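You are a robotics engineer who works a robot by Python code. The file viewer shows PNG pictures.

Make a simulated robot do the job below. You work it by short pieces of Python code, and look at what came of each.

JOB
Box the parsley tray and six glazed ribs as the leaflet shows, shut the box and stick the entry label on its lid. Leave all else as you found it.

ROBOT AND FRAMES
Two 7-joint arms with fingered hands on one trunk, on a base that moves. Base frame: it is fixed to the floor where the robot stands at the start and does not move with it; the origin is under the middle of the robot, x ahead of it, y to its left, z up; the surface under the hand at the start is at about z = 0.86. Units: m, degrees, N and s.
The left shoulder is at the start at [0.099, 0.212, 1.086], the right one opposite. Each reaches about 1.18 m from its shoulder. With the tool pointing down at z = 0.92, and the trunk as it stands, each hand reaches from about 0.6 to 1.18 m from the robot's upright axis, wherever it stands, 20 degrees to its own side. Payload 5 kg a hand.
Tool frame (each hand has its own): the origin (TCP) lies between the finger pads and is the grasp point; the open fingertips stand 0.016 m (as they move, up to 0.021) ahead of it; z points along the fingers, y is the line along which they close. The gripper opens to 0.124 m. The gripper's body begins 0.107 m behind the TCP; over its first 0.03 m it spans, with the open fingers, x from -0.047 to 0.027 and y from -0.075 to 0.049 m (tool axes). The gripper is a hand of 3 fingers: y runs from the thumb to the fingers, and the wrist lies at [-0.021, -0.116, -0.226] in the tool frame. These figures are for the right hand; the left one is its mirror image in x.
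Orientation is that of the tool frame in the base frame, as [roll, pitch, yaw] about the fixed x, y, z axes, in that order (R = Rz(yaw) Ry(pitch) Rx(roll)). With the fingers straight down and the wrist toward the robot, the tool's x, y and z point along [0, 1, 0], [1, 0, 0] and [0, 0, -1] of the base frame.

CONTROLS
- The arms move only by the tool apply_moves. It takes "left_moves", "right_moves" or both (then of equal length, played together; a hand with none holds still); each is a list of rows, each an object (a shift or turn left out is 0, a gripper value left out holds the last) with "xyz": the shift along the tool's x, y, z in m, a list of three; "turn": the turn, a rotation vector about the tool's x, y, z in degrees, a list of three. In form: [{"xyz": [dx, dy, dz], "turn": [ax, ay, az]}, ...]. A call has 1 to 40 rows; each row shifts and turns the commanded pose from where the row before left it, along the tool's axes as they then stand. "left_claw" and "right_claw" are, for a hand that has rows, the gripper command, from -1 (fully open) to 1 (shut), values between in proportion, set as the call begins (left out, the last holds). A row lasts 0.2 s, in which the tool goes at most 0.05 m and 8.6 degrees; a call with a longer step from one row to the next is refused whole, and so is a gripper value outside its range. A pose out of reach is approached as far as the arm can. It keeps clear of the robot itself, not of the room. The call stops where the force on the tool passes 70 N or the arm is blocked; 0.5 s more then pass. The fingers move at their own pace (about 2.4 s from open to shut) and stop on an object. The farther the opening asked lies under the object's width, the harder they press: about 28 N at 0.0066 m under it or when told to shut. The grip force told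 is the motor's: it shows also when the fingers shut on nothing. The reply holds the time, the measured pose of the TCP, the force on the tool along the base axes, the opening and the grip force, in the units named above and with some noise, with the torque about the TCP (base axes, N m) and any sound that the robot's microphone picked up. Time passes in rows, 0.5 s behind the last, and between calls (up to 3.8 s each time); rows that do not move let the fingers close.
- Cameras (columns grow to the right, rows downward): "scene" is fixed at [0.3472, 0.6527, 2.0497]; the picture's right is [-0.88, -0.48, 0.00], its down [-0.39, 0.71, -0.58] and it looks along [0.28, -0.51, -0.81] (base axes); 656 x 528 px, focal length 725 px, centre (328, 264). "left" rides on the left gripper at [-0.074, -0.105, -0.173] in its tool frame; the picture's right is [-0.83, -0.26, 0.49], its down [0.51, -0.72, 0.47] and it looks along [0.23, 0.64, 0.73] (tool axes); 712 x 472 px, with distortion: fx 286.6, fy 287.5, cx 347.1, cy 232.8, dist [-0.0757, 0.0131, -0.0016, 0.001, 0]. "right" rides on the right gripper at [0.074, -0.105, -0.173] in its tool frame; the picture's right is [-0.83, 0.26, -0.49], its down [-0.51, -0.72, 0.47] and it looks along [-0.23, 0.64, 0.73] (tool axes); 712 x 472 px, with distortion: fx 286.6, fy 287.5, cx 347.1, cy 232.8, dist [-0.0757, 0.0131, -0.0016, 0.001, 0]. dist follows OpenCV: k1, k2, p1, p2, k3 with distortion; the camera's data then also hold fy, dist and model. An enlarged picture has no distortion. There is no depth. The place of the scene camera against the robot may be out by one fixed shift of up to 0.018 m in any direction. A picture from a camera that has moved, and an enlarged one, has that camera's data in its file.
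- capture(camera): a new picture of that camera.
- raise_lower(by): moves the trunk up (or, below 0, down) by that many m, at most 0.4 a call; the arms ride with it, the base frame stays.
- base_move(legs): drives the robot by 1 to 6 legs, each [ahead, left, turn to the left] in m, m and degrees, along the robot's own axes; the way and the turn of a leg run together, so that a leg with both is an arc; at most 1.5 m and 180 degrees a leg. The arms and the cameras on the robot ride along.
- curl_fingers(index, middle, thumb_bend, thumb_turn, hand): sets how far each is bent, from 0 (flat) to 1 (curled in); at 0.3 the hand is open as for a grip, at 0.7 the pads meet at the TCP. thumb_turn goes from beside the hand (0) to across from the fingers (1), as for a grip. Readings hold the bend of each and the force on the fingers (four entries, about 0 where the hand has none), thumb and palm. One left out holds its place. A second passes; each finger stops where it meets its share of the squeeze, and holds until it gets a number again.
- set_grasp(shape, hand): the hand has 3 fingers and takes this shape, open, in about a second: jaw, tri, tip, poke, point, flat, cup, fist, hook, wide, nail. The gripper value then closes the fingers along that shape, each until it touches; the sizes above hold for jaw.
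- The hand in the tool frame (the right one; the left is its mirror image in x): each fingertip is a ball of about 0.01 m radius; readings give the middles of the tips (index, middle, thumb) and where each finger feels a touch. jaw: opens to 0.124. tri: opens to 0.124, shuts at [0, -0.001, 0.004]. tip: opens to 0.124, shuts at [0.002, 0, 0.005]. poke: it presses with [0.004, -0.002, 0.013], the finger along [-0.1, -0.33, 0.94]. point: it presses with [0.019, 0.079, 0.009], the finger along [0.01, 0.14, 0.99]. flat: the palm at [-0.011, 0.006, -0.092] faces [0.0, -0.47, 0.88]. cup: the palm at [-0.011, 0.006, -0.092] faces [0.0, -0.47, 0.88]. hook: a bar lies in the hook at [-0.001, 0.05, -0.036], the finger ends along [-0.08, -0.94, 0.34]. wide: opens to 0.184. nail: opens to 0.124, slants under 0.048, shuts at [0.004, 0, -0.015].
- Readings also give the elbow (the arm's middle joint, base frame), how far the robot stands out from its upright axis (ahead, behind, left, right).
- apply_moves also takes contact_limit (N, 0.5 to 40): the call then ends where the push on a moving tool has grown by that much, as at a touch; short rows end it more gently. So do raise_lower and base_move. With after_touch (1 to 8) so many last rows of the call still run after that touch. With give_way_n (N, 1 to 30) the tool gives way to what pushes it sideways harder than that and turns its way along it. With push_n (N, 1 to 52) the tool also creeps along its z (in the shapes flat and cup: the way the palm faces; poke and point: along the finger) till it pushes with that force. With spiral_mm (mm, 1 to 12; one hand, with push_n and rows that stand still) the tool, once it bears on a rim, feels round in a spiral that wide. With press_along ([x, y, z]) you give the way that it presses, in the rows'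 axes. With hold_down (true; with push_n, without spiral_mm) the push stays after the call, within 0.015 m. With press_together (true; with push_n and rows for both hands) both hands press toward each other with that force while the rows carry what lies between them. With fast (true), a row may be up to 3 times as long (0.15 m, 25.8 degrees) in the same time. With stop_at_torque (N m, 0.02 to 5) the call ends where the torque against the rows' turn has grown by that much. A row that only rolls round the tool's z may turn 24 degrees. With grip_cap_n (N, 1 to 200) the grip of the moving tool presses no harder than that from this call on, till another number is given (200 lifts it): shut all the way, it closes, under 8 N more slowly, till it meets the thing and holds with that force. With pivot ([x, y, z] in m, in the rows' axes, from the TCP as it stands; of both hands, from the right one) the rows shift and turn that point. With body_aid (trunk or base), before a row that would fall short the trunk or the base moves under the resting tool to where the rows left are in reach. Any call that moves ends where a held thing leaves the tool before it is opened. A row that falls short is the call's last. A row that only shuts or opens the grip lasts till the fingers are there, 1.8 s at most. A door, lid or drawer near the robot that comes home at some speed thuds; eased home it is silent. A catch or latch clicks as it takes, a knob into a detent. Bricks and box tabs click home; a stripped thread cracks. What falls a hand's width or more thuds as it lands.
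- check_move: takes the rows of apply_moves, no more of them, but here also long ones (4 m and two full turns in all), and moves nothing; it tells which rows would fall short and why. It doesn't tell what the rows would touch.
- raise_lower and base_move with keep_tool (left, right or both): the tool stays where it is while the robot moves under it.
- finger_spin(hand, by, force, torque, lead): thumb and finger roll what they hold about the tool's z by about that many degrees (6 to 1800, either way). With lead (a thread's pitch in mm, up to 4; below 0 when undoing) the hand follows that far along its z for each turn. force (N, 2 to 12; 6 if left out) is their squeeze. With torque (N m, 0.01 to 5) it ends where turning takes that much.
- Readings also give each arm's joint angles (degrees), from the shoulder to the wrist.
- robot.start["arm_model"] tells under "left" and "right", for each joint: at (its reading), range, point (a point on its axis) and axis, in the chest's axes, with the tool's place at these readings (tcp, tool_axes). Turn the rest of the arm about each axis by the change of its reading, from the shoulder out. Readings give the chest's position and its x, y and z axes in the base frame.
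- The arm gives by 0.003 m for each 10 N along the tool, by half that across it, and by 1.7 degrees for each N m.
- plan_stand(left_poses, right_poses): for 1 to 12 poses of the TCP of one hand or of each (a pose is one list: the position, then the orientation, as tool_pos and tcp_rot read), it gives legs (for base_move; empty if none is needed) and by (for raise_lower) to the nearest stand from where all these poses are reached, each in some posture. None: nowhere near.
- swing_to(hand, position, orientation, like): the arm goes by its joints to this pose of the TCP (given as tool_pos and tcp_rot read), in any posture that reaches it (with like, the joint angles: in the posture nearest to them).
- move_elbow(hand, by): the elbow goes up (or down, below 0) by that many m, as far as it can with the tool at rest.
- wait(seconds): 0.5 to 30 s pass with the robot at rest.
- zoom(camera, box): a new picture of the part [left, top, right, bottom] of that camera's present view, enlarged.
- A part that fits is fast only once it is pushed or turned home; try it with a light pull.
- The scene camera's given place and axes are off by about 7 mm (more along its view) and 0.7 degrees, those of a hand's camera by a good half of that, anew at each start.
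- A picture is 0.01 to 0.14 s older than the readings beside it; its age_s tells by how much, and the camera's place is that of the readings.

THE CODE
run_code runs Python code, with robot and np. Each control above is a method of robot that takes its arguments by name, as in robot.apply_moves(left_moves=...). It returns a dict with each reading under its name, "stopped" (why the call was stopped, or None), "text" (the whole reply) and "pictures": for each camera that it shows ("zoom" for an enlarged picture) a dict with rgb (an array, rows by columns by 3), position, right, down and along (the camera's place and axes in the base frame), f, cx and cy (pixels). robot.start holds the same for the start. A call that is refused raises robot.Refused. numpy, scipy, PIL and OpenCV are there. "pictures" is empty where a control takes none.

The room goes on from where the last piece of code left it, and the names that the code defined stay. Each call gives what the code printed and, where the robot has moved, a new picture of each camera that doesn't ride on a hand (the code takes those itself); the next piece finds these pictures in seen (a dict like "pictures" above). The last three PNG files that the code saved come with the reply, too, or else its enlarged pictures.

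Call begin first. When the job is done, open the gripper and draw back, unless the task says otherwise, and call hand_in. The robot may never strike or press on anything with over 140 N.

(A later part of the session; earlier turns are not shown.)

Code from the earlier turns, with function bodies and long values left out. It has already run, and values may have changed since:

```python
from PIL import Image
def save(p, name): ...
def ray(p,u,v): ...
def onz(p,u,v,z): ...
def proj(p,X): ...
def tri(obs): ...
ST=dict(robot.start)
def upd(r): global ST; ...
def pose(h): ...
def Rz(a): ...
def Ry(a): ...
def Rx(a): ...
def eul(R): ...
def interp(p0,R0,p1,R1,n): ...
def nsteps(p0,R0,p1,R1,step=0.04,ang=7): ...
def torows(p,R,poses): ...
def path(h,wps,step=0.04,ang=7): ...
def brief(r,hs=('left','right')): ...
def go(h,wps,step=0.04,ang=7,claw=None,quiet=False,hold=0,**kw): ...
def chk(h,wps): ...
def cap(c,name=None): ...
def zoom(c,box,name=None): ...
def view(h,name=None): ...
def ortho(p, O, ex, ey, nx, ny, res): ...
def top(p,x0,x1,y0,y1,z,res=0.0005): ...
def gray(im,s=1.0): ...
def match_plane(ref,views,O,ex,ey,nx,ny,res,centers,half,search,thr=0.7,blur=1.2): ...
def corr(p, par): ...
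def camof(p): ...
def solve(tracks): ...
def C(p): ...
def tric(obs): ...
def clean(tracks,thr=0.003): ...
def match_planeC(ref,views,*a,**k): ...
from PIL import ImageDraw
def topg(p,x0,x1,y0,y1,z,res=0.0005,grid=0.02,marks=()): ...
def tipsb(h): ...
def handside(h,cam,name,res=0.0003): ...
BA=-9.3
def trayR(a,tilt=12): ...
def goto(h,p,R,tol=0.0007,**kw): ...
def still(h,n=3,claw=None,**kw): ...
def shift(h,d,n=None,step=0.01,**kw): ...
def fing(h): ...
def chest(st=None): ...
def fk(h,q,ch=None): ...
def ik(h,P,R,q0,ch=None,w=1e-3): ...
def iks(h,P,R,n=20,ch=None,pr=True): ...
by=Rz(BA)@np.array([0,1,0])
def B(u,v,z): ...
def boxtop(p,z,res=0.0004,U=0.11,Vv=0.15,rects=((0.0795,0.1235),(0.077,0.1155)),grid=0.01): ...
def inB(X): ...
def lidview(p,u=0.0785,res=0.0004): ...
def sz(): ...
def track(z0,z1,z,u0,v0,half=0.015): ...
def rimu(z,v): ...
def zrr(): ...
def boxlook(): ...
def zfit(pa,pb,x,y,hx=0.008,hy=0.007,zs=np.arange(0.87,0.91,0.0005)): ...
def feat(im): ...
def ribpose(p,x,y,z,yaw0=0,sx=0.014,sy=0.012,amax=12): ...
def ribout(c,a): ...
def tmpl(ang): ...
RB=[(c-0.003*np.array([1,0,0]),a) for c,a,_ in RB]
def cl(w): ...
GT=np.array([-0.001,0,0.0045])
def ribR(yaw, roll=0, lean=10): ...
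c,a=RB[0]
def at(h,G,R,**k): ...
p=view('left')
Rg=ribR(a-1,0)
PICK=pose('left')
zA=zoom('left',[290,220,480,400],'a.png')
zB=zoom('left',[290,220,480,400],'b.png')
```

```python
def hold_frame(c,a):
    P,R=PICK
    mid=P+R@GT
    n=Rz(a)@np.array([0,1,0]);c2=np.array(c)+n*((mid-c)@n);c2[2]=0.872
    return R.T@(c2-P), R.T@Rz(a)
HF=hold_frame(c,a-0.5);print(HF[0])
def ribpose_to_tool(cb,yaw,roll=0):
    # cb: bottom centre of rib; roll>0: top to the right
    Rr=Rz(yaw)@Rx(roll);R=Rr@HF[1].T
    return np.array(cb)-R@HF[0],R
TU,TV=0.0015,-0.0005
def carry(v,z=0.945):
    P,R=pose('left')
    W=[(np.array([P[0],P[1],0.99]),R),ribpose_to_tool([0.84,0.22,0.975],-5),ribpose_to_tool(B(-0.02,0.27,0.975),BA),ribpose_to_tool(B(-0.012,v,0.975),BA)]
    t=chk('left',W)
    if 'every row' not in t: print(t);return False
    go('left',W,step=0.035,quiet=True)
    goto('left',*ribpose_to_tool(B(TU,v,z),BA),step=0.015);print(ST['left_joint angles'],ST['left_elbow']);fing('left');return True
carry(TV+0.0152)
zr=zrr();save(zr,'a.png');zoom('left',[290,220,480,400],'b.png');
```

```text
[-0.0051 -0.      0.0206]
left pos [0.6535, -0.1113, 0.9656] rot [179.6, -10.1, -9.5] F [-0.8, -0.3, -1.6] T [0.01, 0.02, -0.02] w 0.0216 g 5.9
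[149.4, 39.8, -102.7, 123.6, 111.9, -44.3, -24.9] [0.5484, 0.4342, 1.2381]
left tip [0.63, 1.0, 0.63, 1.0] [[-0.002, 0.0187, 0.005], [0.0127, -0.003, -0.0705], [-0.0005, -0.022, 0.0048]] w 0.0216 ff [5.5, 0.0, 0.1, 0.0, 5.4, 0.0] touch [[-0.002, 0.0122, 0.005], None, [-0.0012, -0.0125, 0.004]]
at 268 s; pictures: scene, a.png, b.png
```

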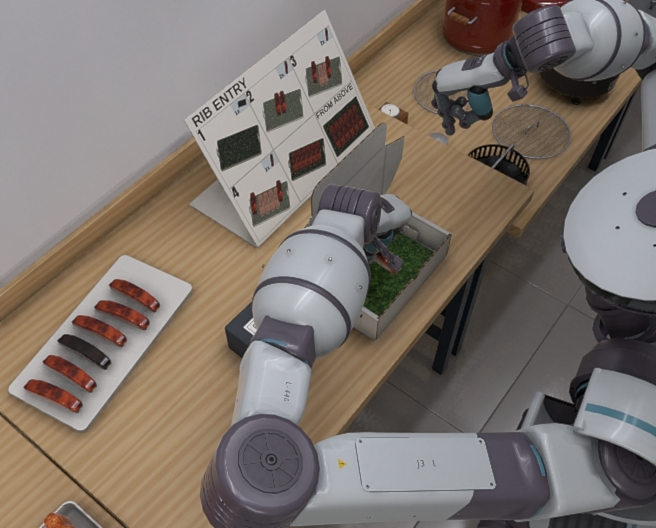

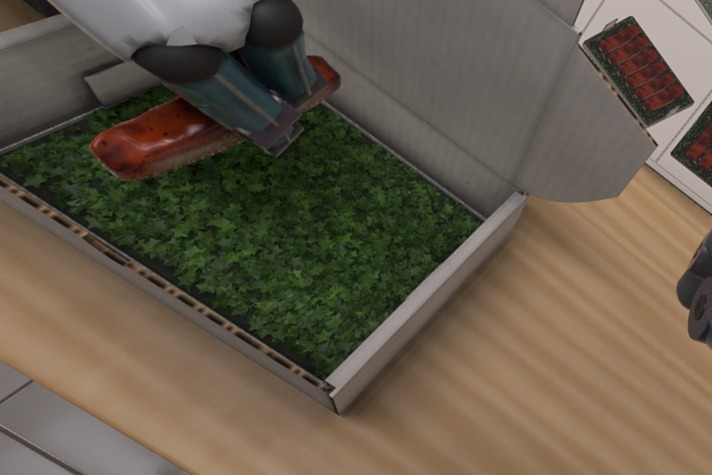

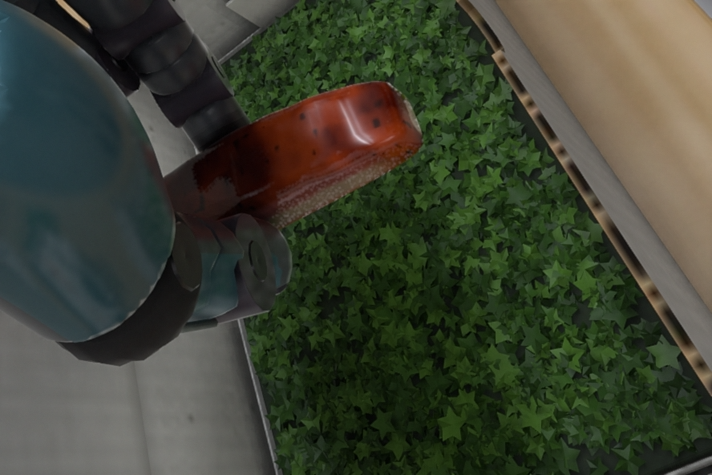

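```python
SLOTS=[-0.0759,-0.0455,-0.0152,0.0152,0.0455,0.0759]
def slotview(p,z,res=0.0004):
    im=Image.fromarray(boxtop(p,z,res=res,rects=(),grid=0));d=ImageDraw.Draw(im,'RGBA')
    for s in SLOTS: d.rectangle([(0.15-TV-s-0.0125)/res,(0.11-TU-0.0555)/res,(0.15-TV-s+0.0125)/res,(0.11-TU+0.0555)/res],outline=(0,255,255,255))
    return np.array(im)
goto('left',*ribpose_to_tool(B(TU,TV+0.0152,0.888),BA),step=0.008,contact_limit=3)
zr=zrr();zl=zoom('left',[290,220,480,400]);zl['cam']='left'
Image.fromarray(np.hstack([slotview(zr,0.888+0.018),slotview(zl,0.888+0.018)])).save('a.png')
```

```text
left pos [0.6528, -0.1121, 0.911] rot [179.9, -9.7, -9.7] F [0.6, 0.0, -1.2] T [-0.01, -0.01, -0.02] w 0.0216 g 6.1
at 272 s; pictures: scene, a.png
```

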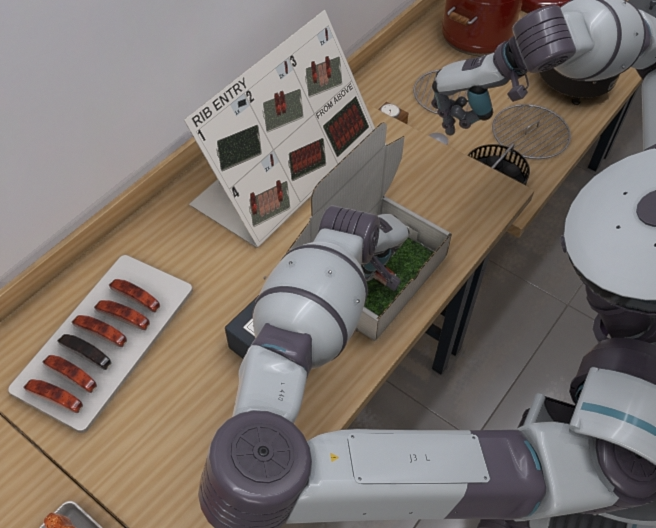

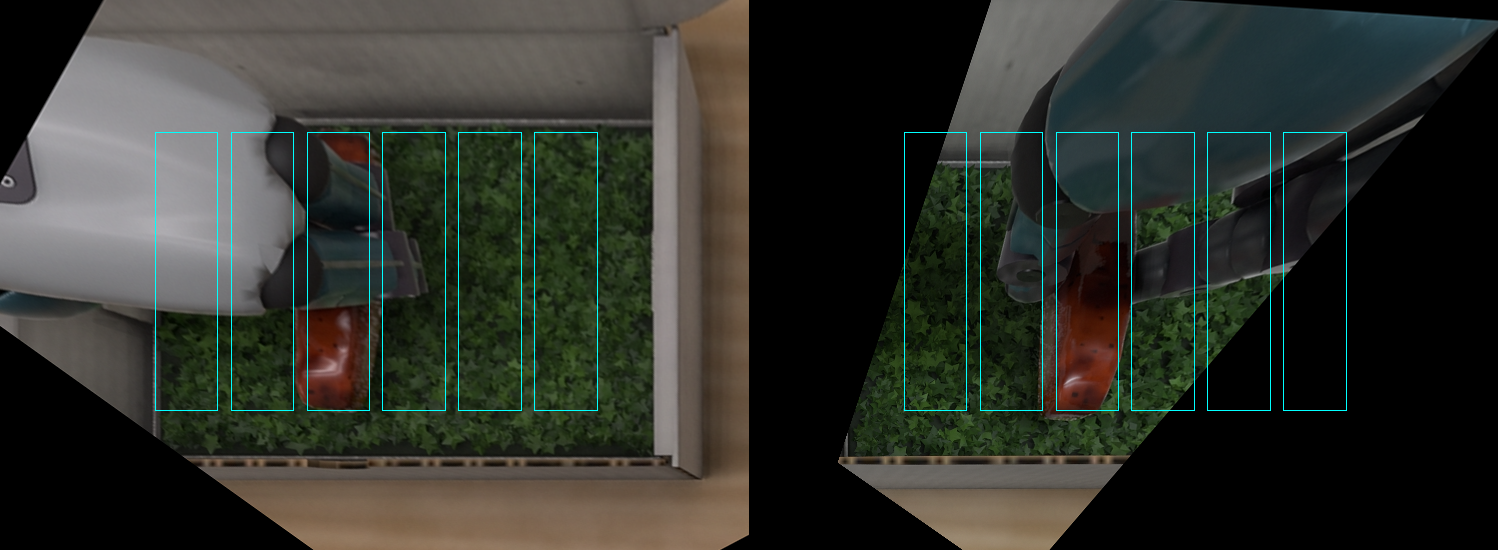

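```python
goto('left',*ribpose_to_tool(B(TU+0.001,TV+0.0152,0.883),BA+1.5),step=0.003,contact_limit=2)
r=shift('left',[0,0,-0.007],step=0.001,contact_limit=2);print('bottom z',(pose('left')[0]+pose('left')[1]@HF[0])[2]);fing('left')
still('left',4,claw=cl(0.034));fing('left')
shift('left',[0,0,0.10],step=0.015,quiet=True)
go('left',[(B(-0.02,0.27,1.0),ribR(BA)),([0.86,0.24,1.0],ribR(0))],quiet=True)
zs=sz();save(zs,'b.png');zr=zrr()
def ribsin(ps,vs):
    for v in vs:
        o=[]
        for p in ps:
            c_,a_,m=ribpose(p,*B(TU+0.003,TV+v,0)[:2],0.902,BA);b=inB(c_);o.append('du %.1f dv %.1f yaw %.1f (%.2f)'%((b[0]-0.003-TU)*1000,(b[1]-TV-v)*1000,a_-BA,m))
        print(v,' | '.join(o))
ribsin([zs,zr],[0.0152])
Image.fromarray(np.hstack([slotview(zs,0.899),slotview(zr,0.899)])).save('a.png')
```

```text
left pos [0.6535, -0.114, 0.9055] rot [179.9, -10.2, -8.3] F [0.5, 0.5, -0.3] T [0.01, -0.01, -0.01] w 0.0206 g 5.9
left pos [0.6537, -0.113, 0.8974] rot [179.9, -10.2, -8.3] F [0.2, -0.1, -0.2] T [-0.02, -0.03, 0.0] w 0.022 g 5.9
bottom z 0.8761975360863463
left tip [0.63, 1.0, 0.62, 1.0] [[-0.0017, 0.0187, 0.0045], [0.0127, -0.003, -0.0705], [-0.0001, -0.0216, 0.0026]] w 0.022 ff [5.8, 0.1, 0.1, 0.0, 6.0, 0.1] touch [[-0.0026, 0.0121, 0.0046], None, [-0.0008, -0.0122, 0.0029]]
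left tip [0.58, 0.93, 0.59, 1.0] [[-0.0006, 0.0276, 0.0047], [0.0128, -0.0043, -0.057], [-0.0008, -0.028, 0.0025]] w 0.0339 ff [0.0, 0.0, 0.0, 0.0, 0.0, 0.1] touch None
0.0152 du 0.0 dv 1.5 yaw -2.5 (0.87) | du 1.0 dv 2.0 yaw -3.0 (0.87)
at 283 s; pictures: scene, b.png, a.png
```

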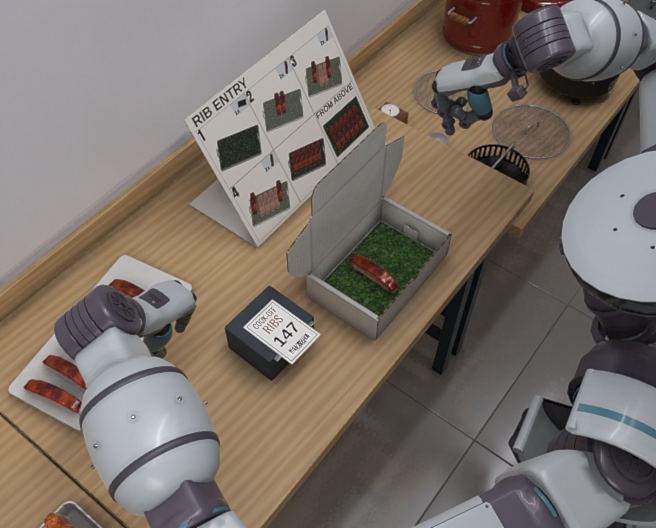

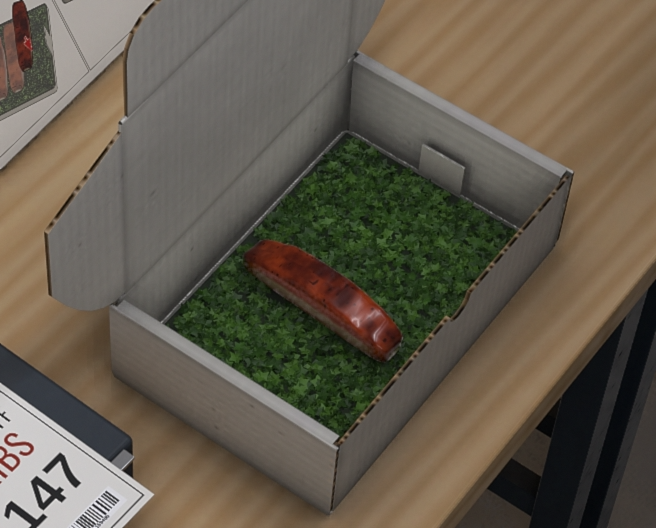

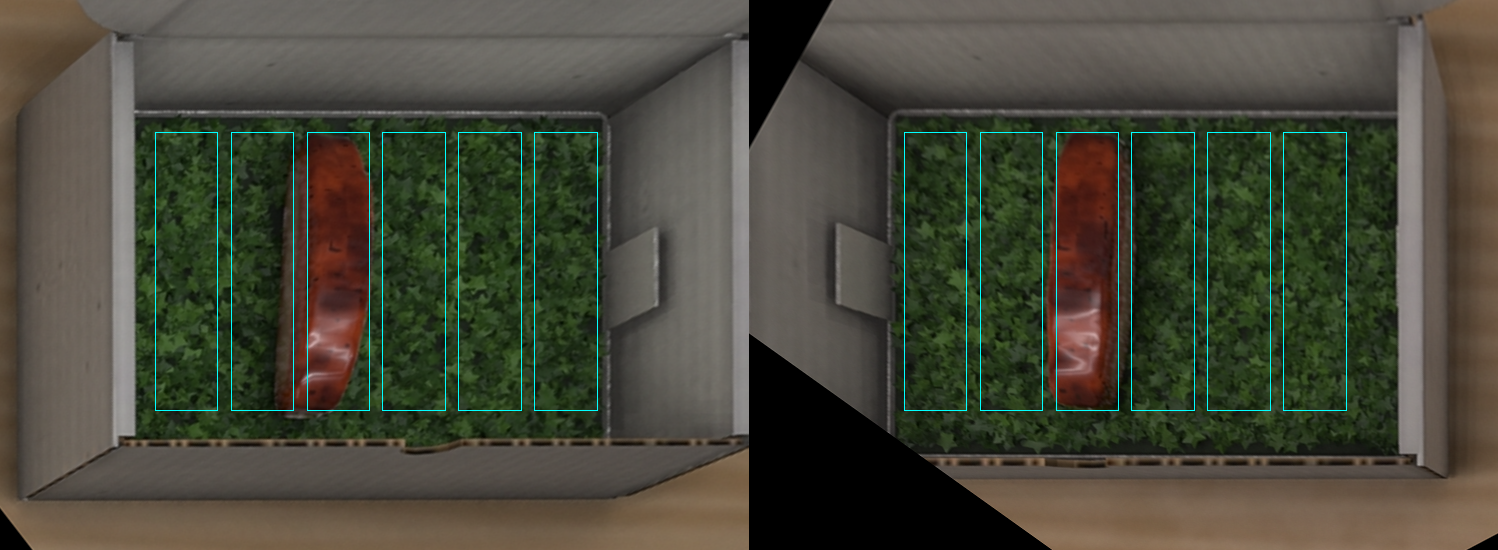

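```python
def pick_thumbgap(i,zg=0.8905,dy=-0.002):
    global PICK,HF,c,a
    c,a=RB[i]
    Rg=ribR(a+1.5,0)
    go('left',[(np.array([c[0],c[1],0.975])-Rg@GT,Rg)],claw=cl(0.032),quiet=True,hold=1)
    at('left',[c[0],c[1]+dy,0.925],Rg,step=0.015)
    r=at('left',[c[0],c[1]+dy,0.905],Rg,step=0.005,contact_limit=2.5)
    r=shift('left',[0,0,zg-tipsb('left')[[0,2]].mean(0)[2]],step=0.002,contact_limit=2.5);fing('left');print(tipsb('left')[[0,2]],ST['left_elbow'])
    return r
def close_lift():
    global PICK,HF
    still('left',6,claw=1,grip_cap_n=6);fing('left')
    PICK=pose('left');hy=np.degrees(np.arctan2(*(-PICK[1][:,1])[[1,0]]))-90
    HF=hold_frame(c,hy-3.5);print('hand yaw',hy,HF[0])
    shift('left',[0,0,0.03],step=0.006,hold=1);fing('left')
    z=zoom('left',[290,220,480,400]);z['cam']='left'
    Image.fromarray(np.hstack([zB['rgb'],z['rgb']])).save('b.png');return z
r=pick_thumbgap(1)
zoom('left',[290,220,480,400],'a.png')
if not r['stopped'] and max(ST['left_finger forces'])<1.5: zH=close_lift()
```

```text
left pos [1.032, 0.1443, 0.9305] rot [-180.0, -10.3, 0.1] F [0.0, 0.0, -0.4] T [0.04, 0.03, 0.06] w 0.033 g 0.0
left pos [1.0315, 0.1438, 0.9086] rot [179.8, -9.8, 0.6] F [0.3, 0.0, 0.9] T [0.01, -0.02, 0.04] w 0.033 g 0.0
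left pos [1.0298, 0.1445, 0.8948] rot [179.9, -9.8, 0.6] F [-0.8, 0.4, -0.2] T [0.02, -0.02, -0.02] w 0.0294 g 0.0
left tip [0.58, 0.93, 0.61, 1.0] [[-0.0006, 0.0263, 0.0054], [0.0122, -0.0045, -0.0574], [0.0003, -0.026, 0.0039]] w 0.0294 ff [0.0, 0.1, 0.1, 0.0, 0.3, 0.0] touch None
[[1.0304 0.1182 0.8894]
 [1.0305 0.1705 0.891 ]] [0.5928, 0.4087, 1.1293]
left tip [0.62, 1.0, 0.63, 1.0] [[-0.0019, 0.0194, 0.005], [0.0114, -0.0047, -0.0711], [-0.0001, -0.0213, 0.0042]] w 0.0196 ff [5.1, 0.0, 0.0, 0.0, 4.8, 0.0] touch [[-0.0013, 0.0129, 0.0051], None, [-0.0004, -0.0122, 0.0036]]
hand yaw 0.5829790333011573 [-0.003   0.      0.0227]
left pos [1.0308, 0.144, 0.9259] rot [180.0, -10.0, 0.2] F [-0.5, 0.2, -1.9] T [-0.04, 0.0, 0.02] w 0.0196 g 6.3
left tip [0.62, 1.0, 0.63, 1.0] [[-0.0019, 0.0194, 0.005], [0.0122, -0.003, -0.071], [-0.0001, -0.0213, 0.0042]] w 0.0196 ff [4.7, 0.1, 0.0, 0.1, 4.7, 0.0] touch [[-0.0017, 0.0127, 0.0049], None, [-0.0011, -0.0123, 0.0042]]
at 297 s; pictures: scene, a.png, b.png
```

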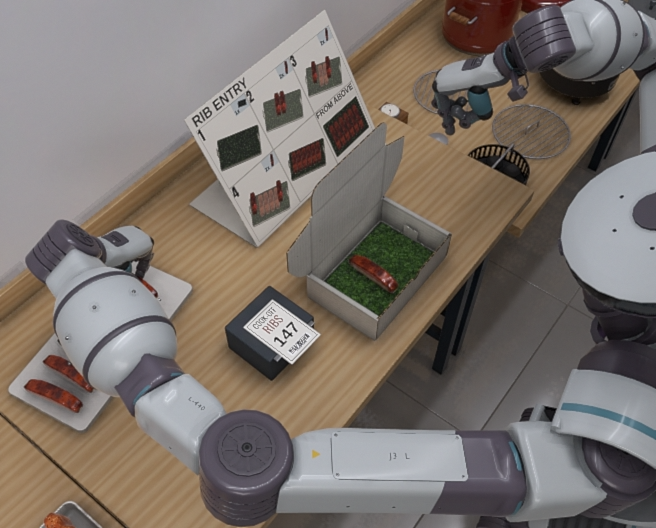

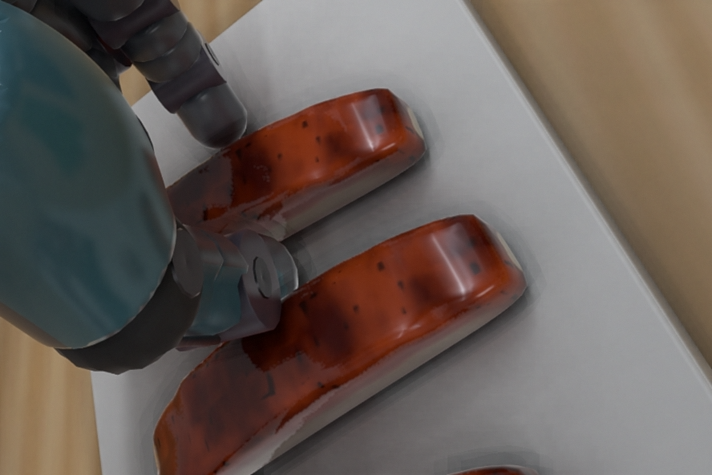

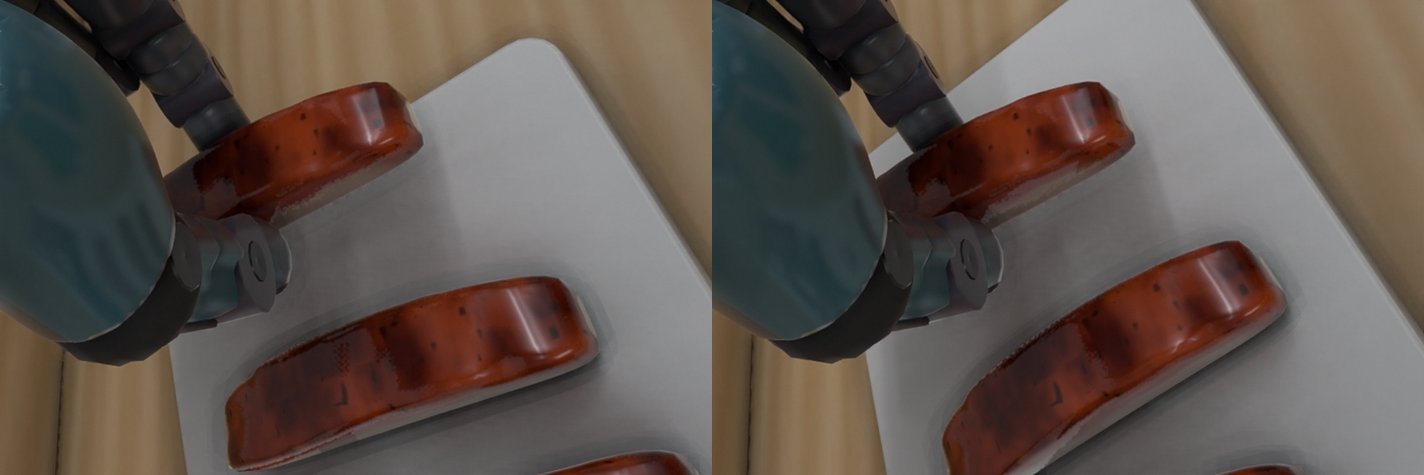

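```python
def lower(v,roll,zb,yaw=0,du=0):
    goto('left',*ribpose_to_tool(B(TU+du,TV+v,0.925),BA+yaw,roll),step=0.012,ang=4)
    r=goto('left',*ribpose_to_tool(B(TU+du,TV+v,zb),BA+yaw,roll),step=0.004,contact_limit=2)
    fing('left');print('tips',inB(tipsb('left')[[0,2]]),'rib bottom',inB(pose('left')[0]+pose('left')[1]@HF[0]))
    z=zrr();save(z,'a.png');zoom('left',[290,220,480,400],'b.png');return r
if carry(TV-0.0152): lower(-0.0152-0.0015,14,0.895)
```

```text
left pos [0.6447, -0.1428, 0.9663] rot [-179.9, -9.7, -5.9] F [0.0, -0.2, -1.0] T [0.01, 0.01, 0.03] w 0.0196 g 6.3
[148.1, 36.2, -99.8, 123.8, 105.0, -45.3, -13.2] [0.5673, 0.4099, 1.2349]
left tip [0.62, 1.0, 0.63, 1.0] [[-0.0019, 0.0194, 0.005], [0.0122, -0.003, -0.071], [-0.0001, -0.0213, 0.0042]] w 0.0196 ff [4.8, 0.1, 0.0, 0.0, 4.7, 0.0] touch [[-0.0022, 0.0134, 0.0048], None, [-0.0017, -0.0134, 0.0042]]
left pos [0.6439, -0.1488, 0.9492] rot [-165.9, -10.7, -8.2] F [0.9, 0.6, -1.3] T [-0.02, 0.02, 0.0] w 0.0216 g 6.4
left pos [0.6451, -0.1488, 0.9169] rot [-165.8, -10.2, -8.3] F [0.2, 0.1, -0.1] T [0.01, 0.0, -0.01] w 0.0233 g 6.2
left tip [0.63, 1.0, 0.62, 1.0] [[-0.002, 0.0195, 0.0055], [0.0122, -0.003, -0.071], [-0.0012, -0.0209, 0.0025]] w 0.0233 ff [5.5, 0.1, 0.0, 0.0, 5.3, 0.0] touch [[-0.0014, 0.0126, 0.0039], None, [-0.0012, -0.0122, 0.0038]]
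tips [[ 0.0016 -0.0399  0.9066]
 [-0.0005 -0.0015  0.9193]] rib bottom [ 0.0023 -0.0168  0.8947]
at 310 s; pictures: scene, a.png, b.png
```

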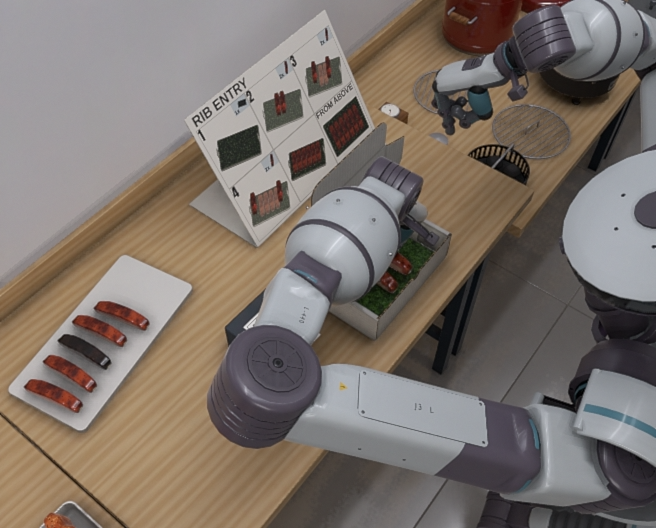

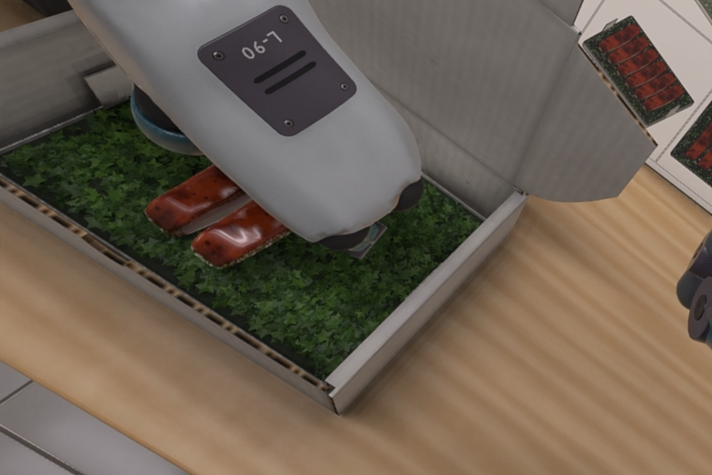

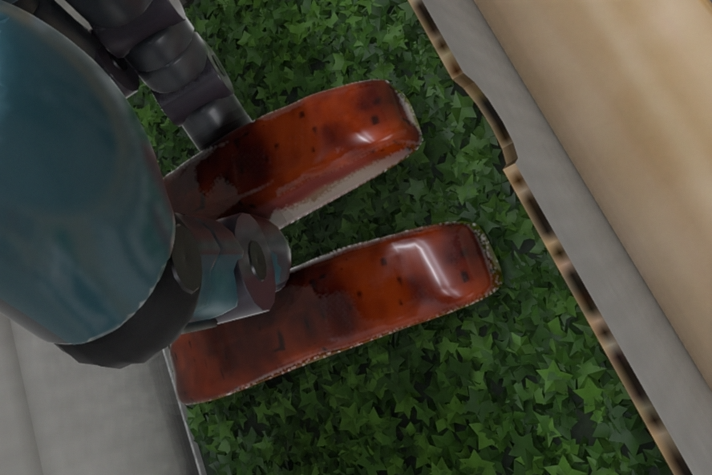

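```python
def feel_down(zmin,maxn=14):
    f0=np.array(ST['left_finger forces'])
    for i in range(maxn):
        zb=(pose('left')[0]+pose('left')[1]@HF[0])[2]
        if zb<=zmin: return False
        shift('left',[0,0,-0.001],quiet=True)
        f=np.array(ST['left_finger forces']);print(round(zb,4),f[[0,1,4]],ST['left_force'],ST['left_touch'][0],ST['left_touch'][2])
        if abs((f[0]-f[4])-(f0[0]-f0[4]))>0.7 or ST['left_force'][2]>1.8 or f[1]>0.5 or abs(f[0]-f0[0])>1.5: return True
    return False
print(feel_down(0.8855))
zoom('left',[290,220,480,400],'b.png');
```

```text
0.8947 [5.6 0.  5.3] [0.0, -0.1, -0.8] [-0.0021, 0.0133, 0.0045] [-0.0003, -0.0125, 0.0033]
0.8943 [5.5 0.  5.3] [0.1, 0.7, -0.7] [-0.0019, 0.0127, 0.0051] [-0.0009, -0.0116, 0.0027]
0.8943 [5.5 0.1 5.3] [-0.5, 0.3, -0.5] [-0.0021, 0.0128, 0.0046] [-0.0007, -0.0123, 0.0022]
0.8911 [5.6 0.  5.6] [0.2, -0.6, -1.2] [-0.0016, 0.0135, 0.0051] [-0.0006, -0.0131, 0.0041]
0.8903 [5.6 0.  6. ] [-0.6, -0.3, -0.4] [-0.0015, 0.0131, 0.0042] [-0.0007, -0.0118, 0.0033]
0.8897 [5.7 0.1 6. ] [1.1, -0.9, -0.3] [-0.0023, 0.0132, 0.005] [-0.0015, -0.0129, 0.0032]
0.8896 [5.6 0.1 5.8] [-0.7, -0.3, -1.0] [-0.0023, 0.0137, 0.005] [-0.0006, -0.0125, 0.0045]
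0.8895 [5.  0.1 5.3] [0.3, -1.1, 0.1] [-0.0026, 0.0121, 0.0054] [-0.0011, -0.0138, 0.0039]
0.8863 [4.9 0.  5.1] [0.6, -0.1, -0.3] [-0.0028, 0.0126, 0.0038] [-0.001, -0.0127, 0.004]
False
at 314 s; pictures: scene, b.png
```

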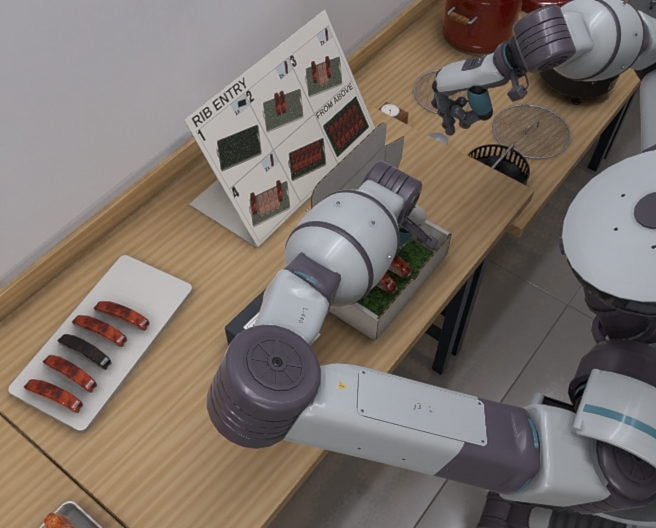

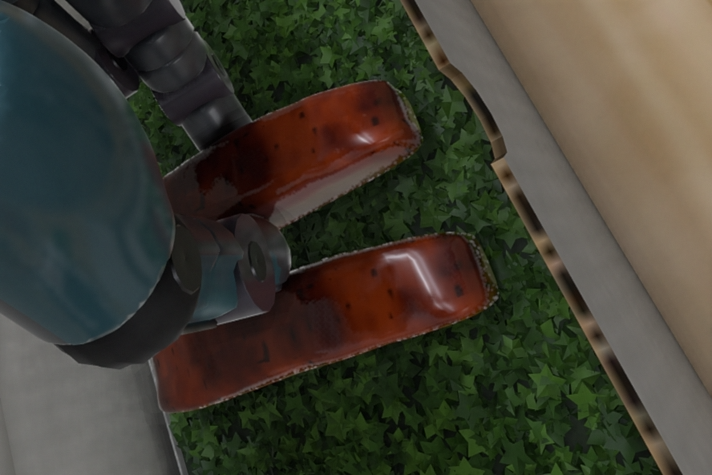

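```python
def release(vs,w=0.030):
    still('left',4,claw=cl(w));fing('left')
    shift('left',[0,0,0.03],step=0.008,quiet=True,contact_limit=4)
    P,R=pose('left');b=inB(P)
    go('left',[(B(-0.005,b[1]*0.6,1.0),ribR(BA)),(B(-0.02,0.27,1.0),ribR(BA)),([0.86,0.24,1.0],ribR(0))],quiet=True,claw=cl(0.032))
    return lookribs(vs)
def lookribs(vs):
    zs=sz();save(zs,'b.png');zr=zrr()
    ribsin([zs,zr],vs)
    Image.fromarray(np.hstack([slotview(zs,0.899),slotview(zr,0.899)])).save('a.png');return zs,zr
release([0.0152,-0.0152]);
```

```text
left tip [0.61, 1.0, 0.61, 1.0] [[-0.0018, 0.0229, 0.0048], [0.0122, -0.003, -0.071], [-0.0003, -0.0237, 0.0023]] w 0.0283 ff [0.0, 0.0, 0.0, 0.1, 0.1, 0.0] touch None
0.0152 du 0.5 dv 5.5 yaw -4.0 (0.86) | du -1.0 dv 6.0 yaw -5.0 (0.86)
-0.0152 du -3.5 dv -5.0 yaw 1.0 (0.87) | du -4.5 dv -4.0 yaw 0.5 (0.87)
at 322 s; pictures: scene, b.png, a.png
```

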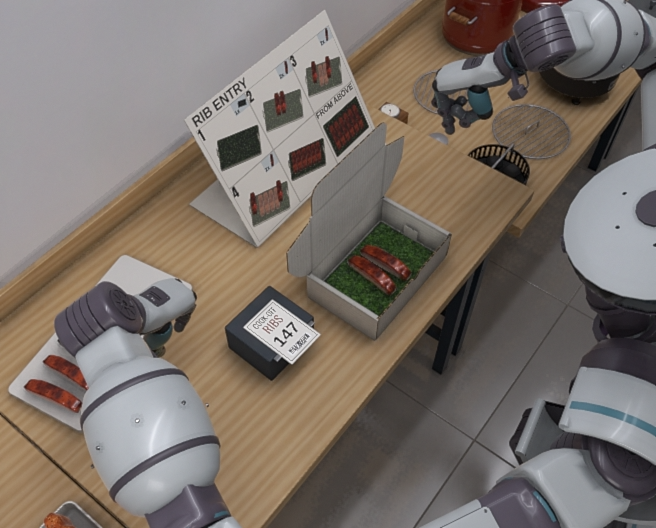

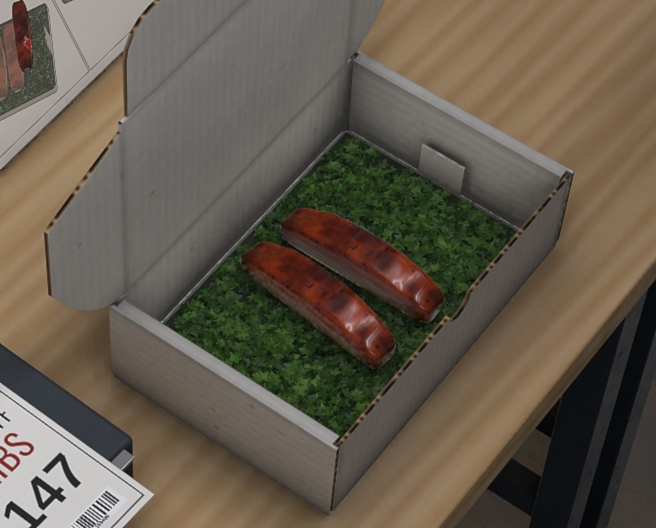

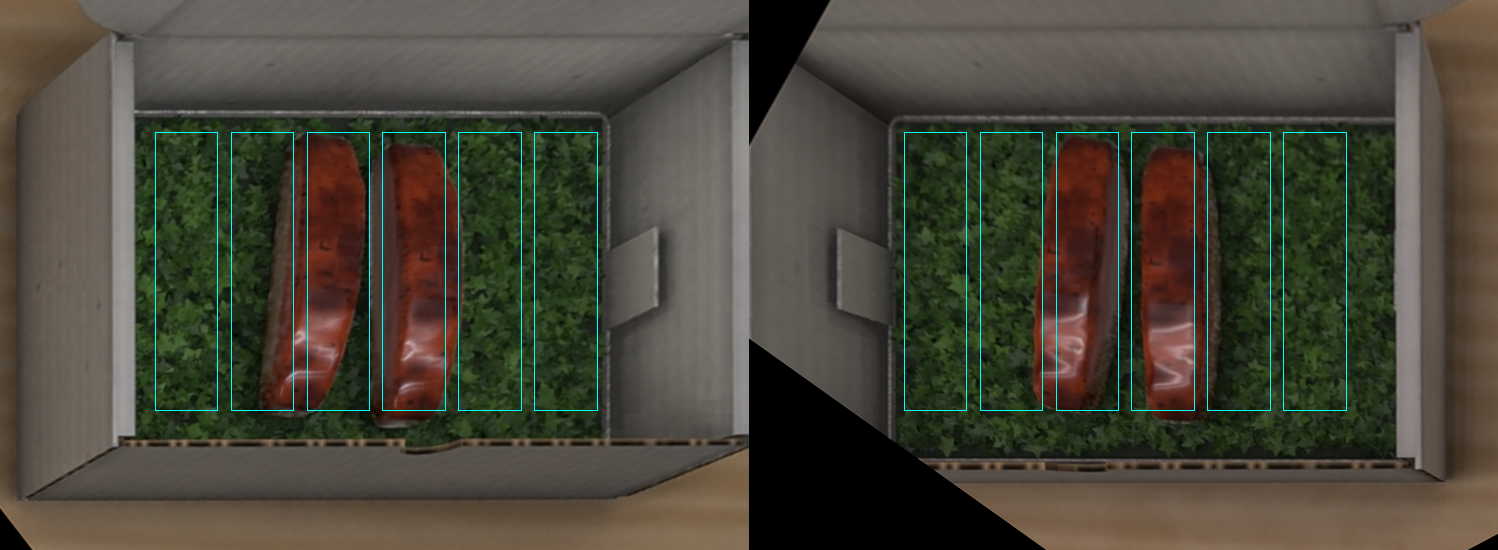

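```python
def ribstate(vs,ps=None):
    ps=ps or [sz()];out={}
    for v in vs:
        rs=[ribpose(p,*B(TU+0.003,TV+v,0)[:2],0.902,BA) for p in ps]
        b=np.mean([inB(r_[0]) for r_ in rs],0);out[v]=(b[0]-0.003-TU,b[1]-TV-v,np.mean([r_[1] for r_ in rs])-BA,min(r_[2] for r_ in rs))
        print(v,'du %.1f dv %.1f yaw %.1f (%.2f)'%(out[v][0]*1000,out[v][1]*1000,out[v][2],out[v][3]))
    return out
def side_pt(v,s,side,du=0,dv=0,yaw=0):
    # fingertip centre touching the rib's side (side=+1 left) at distance s along it
    hw=0.0125-0.0045*(s/0.055)**2*(1.0 if side<0 else 0.3)
    q=Rz(yaw)@np.array([s,side*(hw+0.0093),0]);return np.array([TU+du+q[0],TV+v+dv+q[1]])
def push_side(v,st,side,s,z=0.8935,over=0.0,du_fix=1.0):
    k=2 if side>0 else 0
    tp=np.array(ST['left_fingertips'][k]);R=ribR(BA)
    p0=side_pt(v,s,side,*st[:3]);p1=side_pt(v,s,side,st[0]*(1-du_fix),-side*over,0)
    pa=p0+np.array([0,side*0.004])
    goto('left',B(*pa,z)-R@tp,R,step=0.006,contact_limit=3)
    goto('left',B(*p0,z)-R@tp,R,step=0.002,tol=0.002)
    goto('left',B(*p1,z)-R@tp,R,step=0.001,tol=0.001);fing('left');print(inB(tipsb('left')[k]),p1)
    shift('left',side*0.004*by,quiet=True)
stt=ribstate([0.0152,-0.0152])
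go('left',[(B(-0.02,0.27,1.0),ribR(BA)),(B(-0.015,0.0,0.99),ribR(BA))],claw=cl(0.088),quiet=True,hold=1);fing('left')
goto('left',B(-0.015,-0.002,0.93),ribR(BA),step=0.015)
push_side(0.0152,stt[0.0152],+1,-0.02,du_fix=0)
push_side(-0.0152,stt[-0.0152],-1,-0.008)
def away():
    shift('left',[0,0,0.03],step=0.008,quiet=True,contact_limit=4)
    P,R=pose('left');b=inB(P)
    go('left',[(B(-0.005,b[1]*0.6,1.0),ribR(BA)),(B(-0.02,0.27,1.0),ribR(BA)),([0.86,0.24,1.0],ribR(0))],quiet=True)
away();lookribs([0.0152,-0.0152]);
```

```text
0.0152 du 0.5 dv 5.5 yaw -4.0 (0.86)
-0.0152 du -3.5 dv -5.0 yaw 1.0 (0.87)
left tip [0.41, 0.93, 0.4, 0.99] [[-0.0008, 0.0522, 0.0056], [0.0125, -0.0042, -0.0568], [-0.0008, -0.0551, 0.004]] w 0.0919 ff [0.0, 0.1, 0.1, 0.1, 0.1, 0.0] touch None
left pos [0.6331, -0.1259, 0.9292] rot [179.9, -9.9, -9.6] F [-0.4, 0.4, 0.0] T [-0.01, -0.02, 0.03] w 0.0919 g 0.0
left pos [0.6297, -0.1324, 0.8962] rot [180.0, -9.9, -9.1] F [1.3, 0.7, -0.6] T [0.0, -0.03, -0.01] w 0.0919 g 0.1
left pos [0.6295, -0.1355, 0.8988] rot [180.0, -9.9, -9.1] F [-0.8, 0.6, -0.4] T [-0.03, 0.0, 0.04] w 0.092 g 0.2
left pos [0.6273, -0.1407, 0.8984] rot [-179.9, -9.8, -9.4] F [-0.7, -0.4, 1.1] T [-0.03, -0.02, 0.03] w 0.092 g 0.1
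left tip [0.41, 0.93, 0.4, 0.99] [[-0.0008, 0.0522, 0.0056], [0.0125, -0.0042, -0.0568], [-0.0004, -0.0555, 0.004]] w 0.092 ff [0.1, 0.0, 0.0, 0.0, 0.0, 0.0] touch None
[-0.017   0.0382  0.8945] [-0.018   0.0363]
left pos [0.6391, -0.1215, 0.8974] rot [-180.0, -9.6, -9.5] F [0.4, 0.4, 0.4] T [0.0, 0.01, 0.02] w 0.092 g 0.0
left pos [0.6401, -0.1162, 0.8983] rot [180.0, -9.7, -9.2] F [0.3, 0.6, 0.1] T [0.02, 0.03, 0.02] w 0.0924 g 0.1
left pos [0.6431, -0.1123, 0.899] rot [179.9, -10.3, -9.5] F [0.2, -0.3, 0.3] T [-0.02, 0.0, 0.01] w 0.0924 g 0.1
left tip [0.41, 0.93, 0.4, 0.99] [[-0.0008, 0.0522, 0.0056], [0.0125, -0.0042, -0.0568], [-0.0004, -0.0555, 0.004]] w 0.0924 ff [0.0, 0.0, 0.0, 0.1, 0.1, 0.0] touch None
[-0.0064 -0.0389  0.8934] [-0.0065 -0.0374]
0.0152 du 0.0 dv -0.5 yaw 2.5 (0.85) | du 0.5 dv 1.5 yaw 1.0 (0.88)
-0.0152 du -3.5 dv -1.0 yaw -2.5 (0.86) | du -3.0 dv 1.0 yaw -3.0 (0.87)
at 351 s; pictures: scene, b.png, a.png
```

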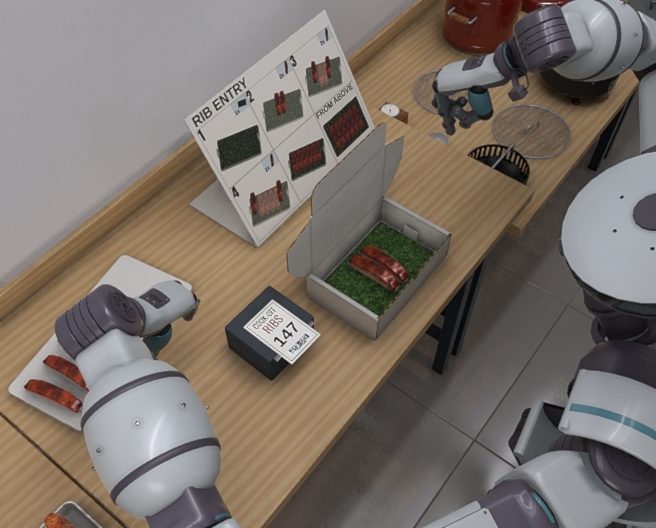

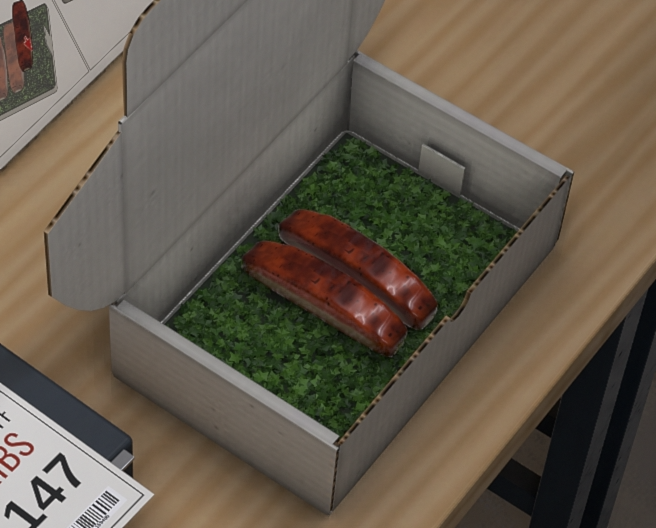

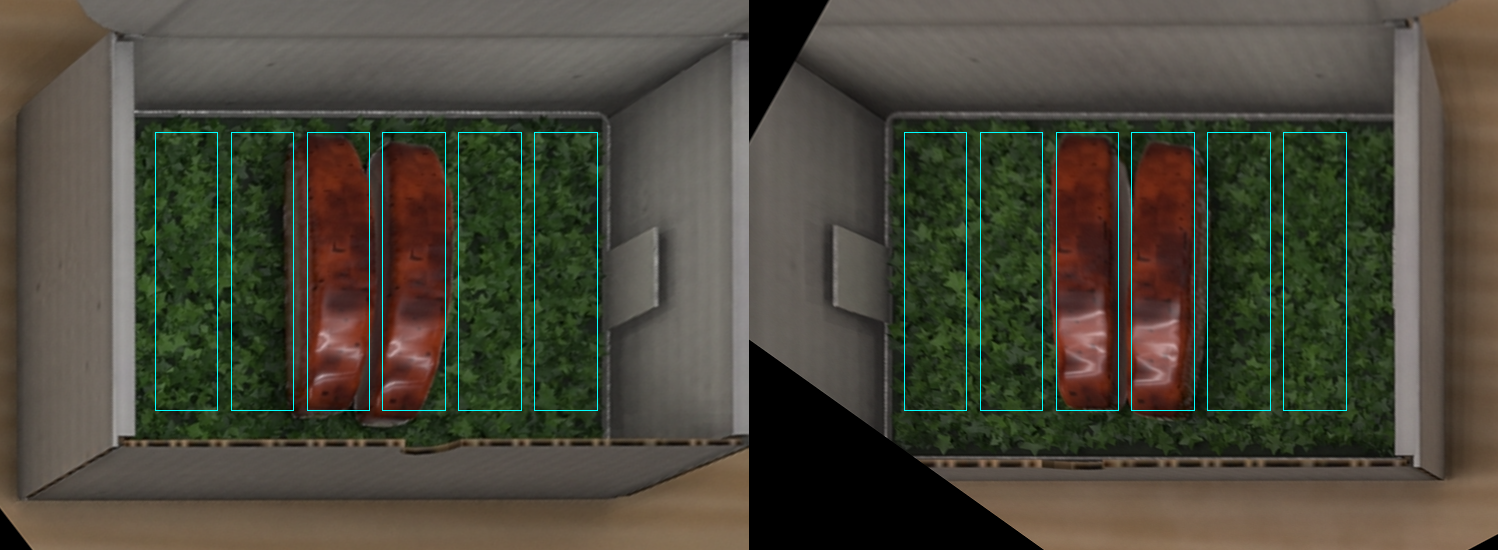

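```python
def remeasure(idx):
    go('left',[([0.74,0.22,1.03],ribR(0))],quiet=True,claw=cl(0.032))
    z=zoom('scene',[0,245,210,440]);z['cam']='scene'
    for i in idx:
        c0,a0=RB[i];rp=ribpose(z,c0[0]+0.003,c0[1],0.896,amax=20)
        RB[i]=(rp[0]+np.array([-0.0025,0.0003,0]),rp[1]);print(i,RB[i],rp[2],'was',c0,a0)
    return z
z=remeasure([2,3,4,5]);save(z,'c.png')
r=pick_thumbgap(2)
zoom('left',[290,220,480,400],'a.png')
if not r['stopped'] and max(ST['left_finger forces'])<1.5: zH=close_lift()
```

```text
2 (array([1.0238, 0.1941, 0.896 ]), np.float64(6.5)) 0.97 was [1.0243 0.1923 0.896 ] 6.0
3 (array([1.0393, 0.2398, 0.896 ]), np.float64(3.0)) 0.96 was [1.0397 0.24   0.896 ] 4.25
4 (array([1.0295, 0.3336, 0.896 ]), np.float64(-2.5)) 0.97 was [1.03   0.3347 0.896 ] -1.5
5 (array([1.0258, 0.3813, 0.896 ]), np.float64(5.0)) 0.97 was [1.0263 0.3825 0.896 ] 4.75
left pos [1.0236, 0.1908, 0.9294] rot [-180.0, -9.8, 7.5] F [0.4, -0.9, 0.3] T [0.0, 0.02, -0.01] w 0.0321 g 0.0
left pos [1.0238, 0.1917, 0.9105] rot [179.6, -10.0, 8.1] F [-0.2, 0.0, 0.3] T [0.03, -0.01, -0.02] w 0.0321 g 0.0
left pos [1.0252, 0.1918, 0.8941] rot [179.6, -10.0, 8.1] F [0.2, -0.7, -0.2] T [-0.02, 0.02, 0.0] w 0.0319 g 0.1
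left tip [0.59, 0.93, 0.59, 1.0] [[-0.0004, 0.0262, 0.0053], [0.0125, -0.0042, -0.0568], [0.0004, -0.027, 0.0047]] w 0.0319 ff [0.1, 0.1, 0.0, 0.0, 0.3, 0.0] touch None
[[1.0294 0.1659 0.889 ]
 [1.0226 0.2187 0.8894]] [0.5712, 0.4482, 1.1137]
left tip [0.63, 1.0, 0.63, 1.0] [[-0.0022, 0.0203, 0.0055], [0.0125, -0.0041, -0.0705], [0.0002, -0.021, 0.002]] w 0.0219 ff [5.7, 0.1, 0.0, 0.1, 5.6, 0.1] touch [[-0.0029, 0.0123, 0.0048], None, [-0.0004, -0.0135, 0.0042]]
hand yaw 8.030539634486345 [-0.0051 -0.0002  0.0216]
left pos [1.0254, 0.1927, 0.924] rot [179.6, -9.9, 8.1] F [0.0, 0.5, 0.0] T [-0.01, 0.05, -0.01] w 0.0219 g 5.9
left tip [0.63, 1.0, 0.63, 1.0] [[-0.0022, 0.0203, 0.0055], [0.0131, -0.0028, -0.0715], [0.0002, -0.021, 0.002]] w 0.0219 ff [5.7, 0.0, 0.1, 0.0, 5.7, 0.1] touch [[-0.0017, 0.012, 0.0049], None, [-0.0007, -0.0128, 0.0039]]
at 367 s; pictures: scene, c.png, a.png, b.png
```

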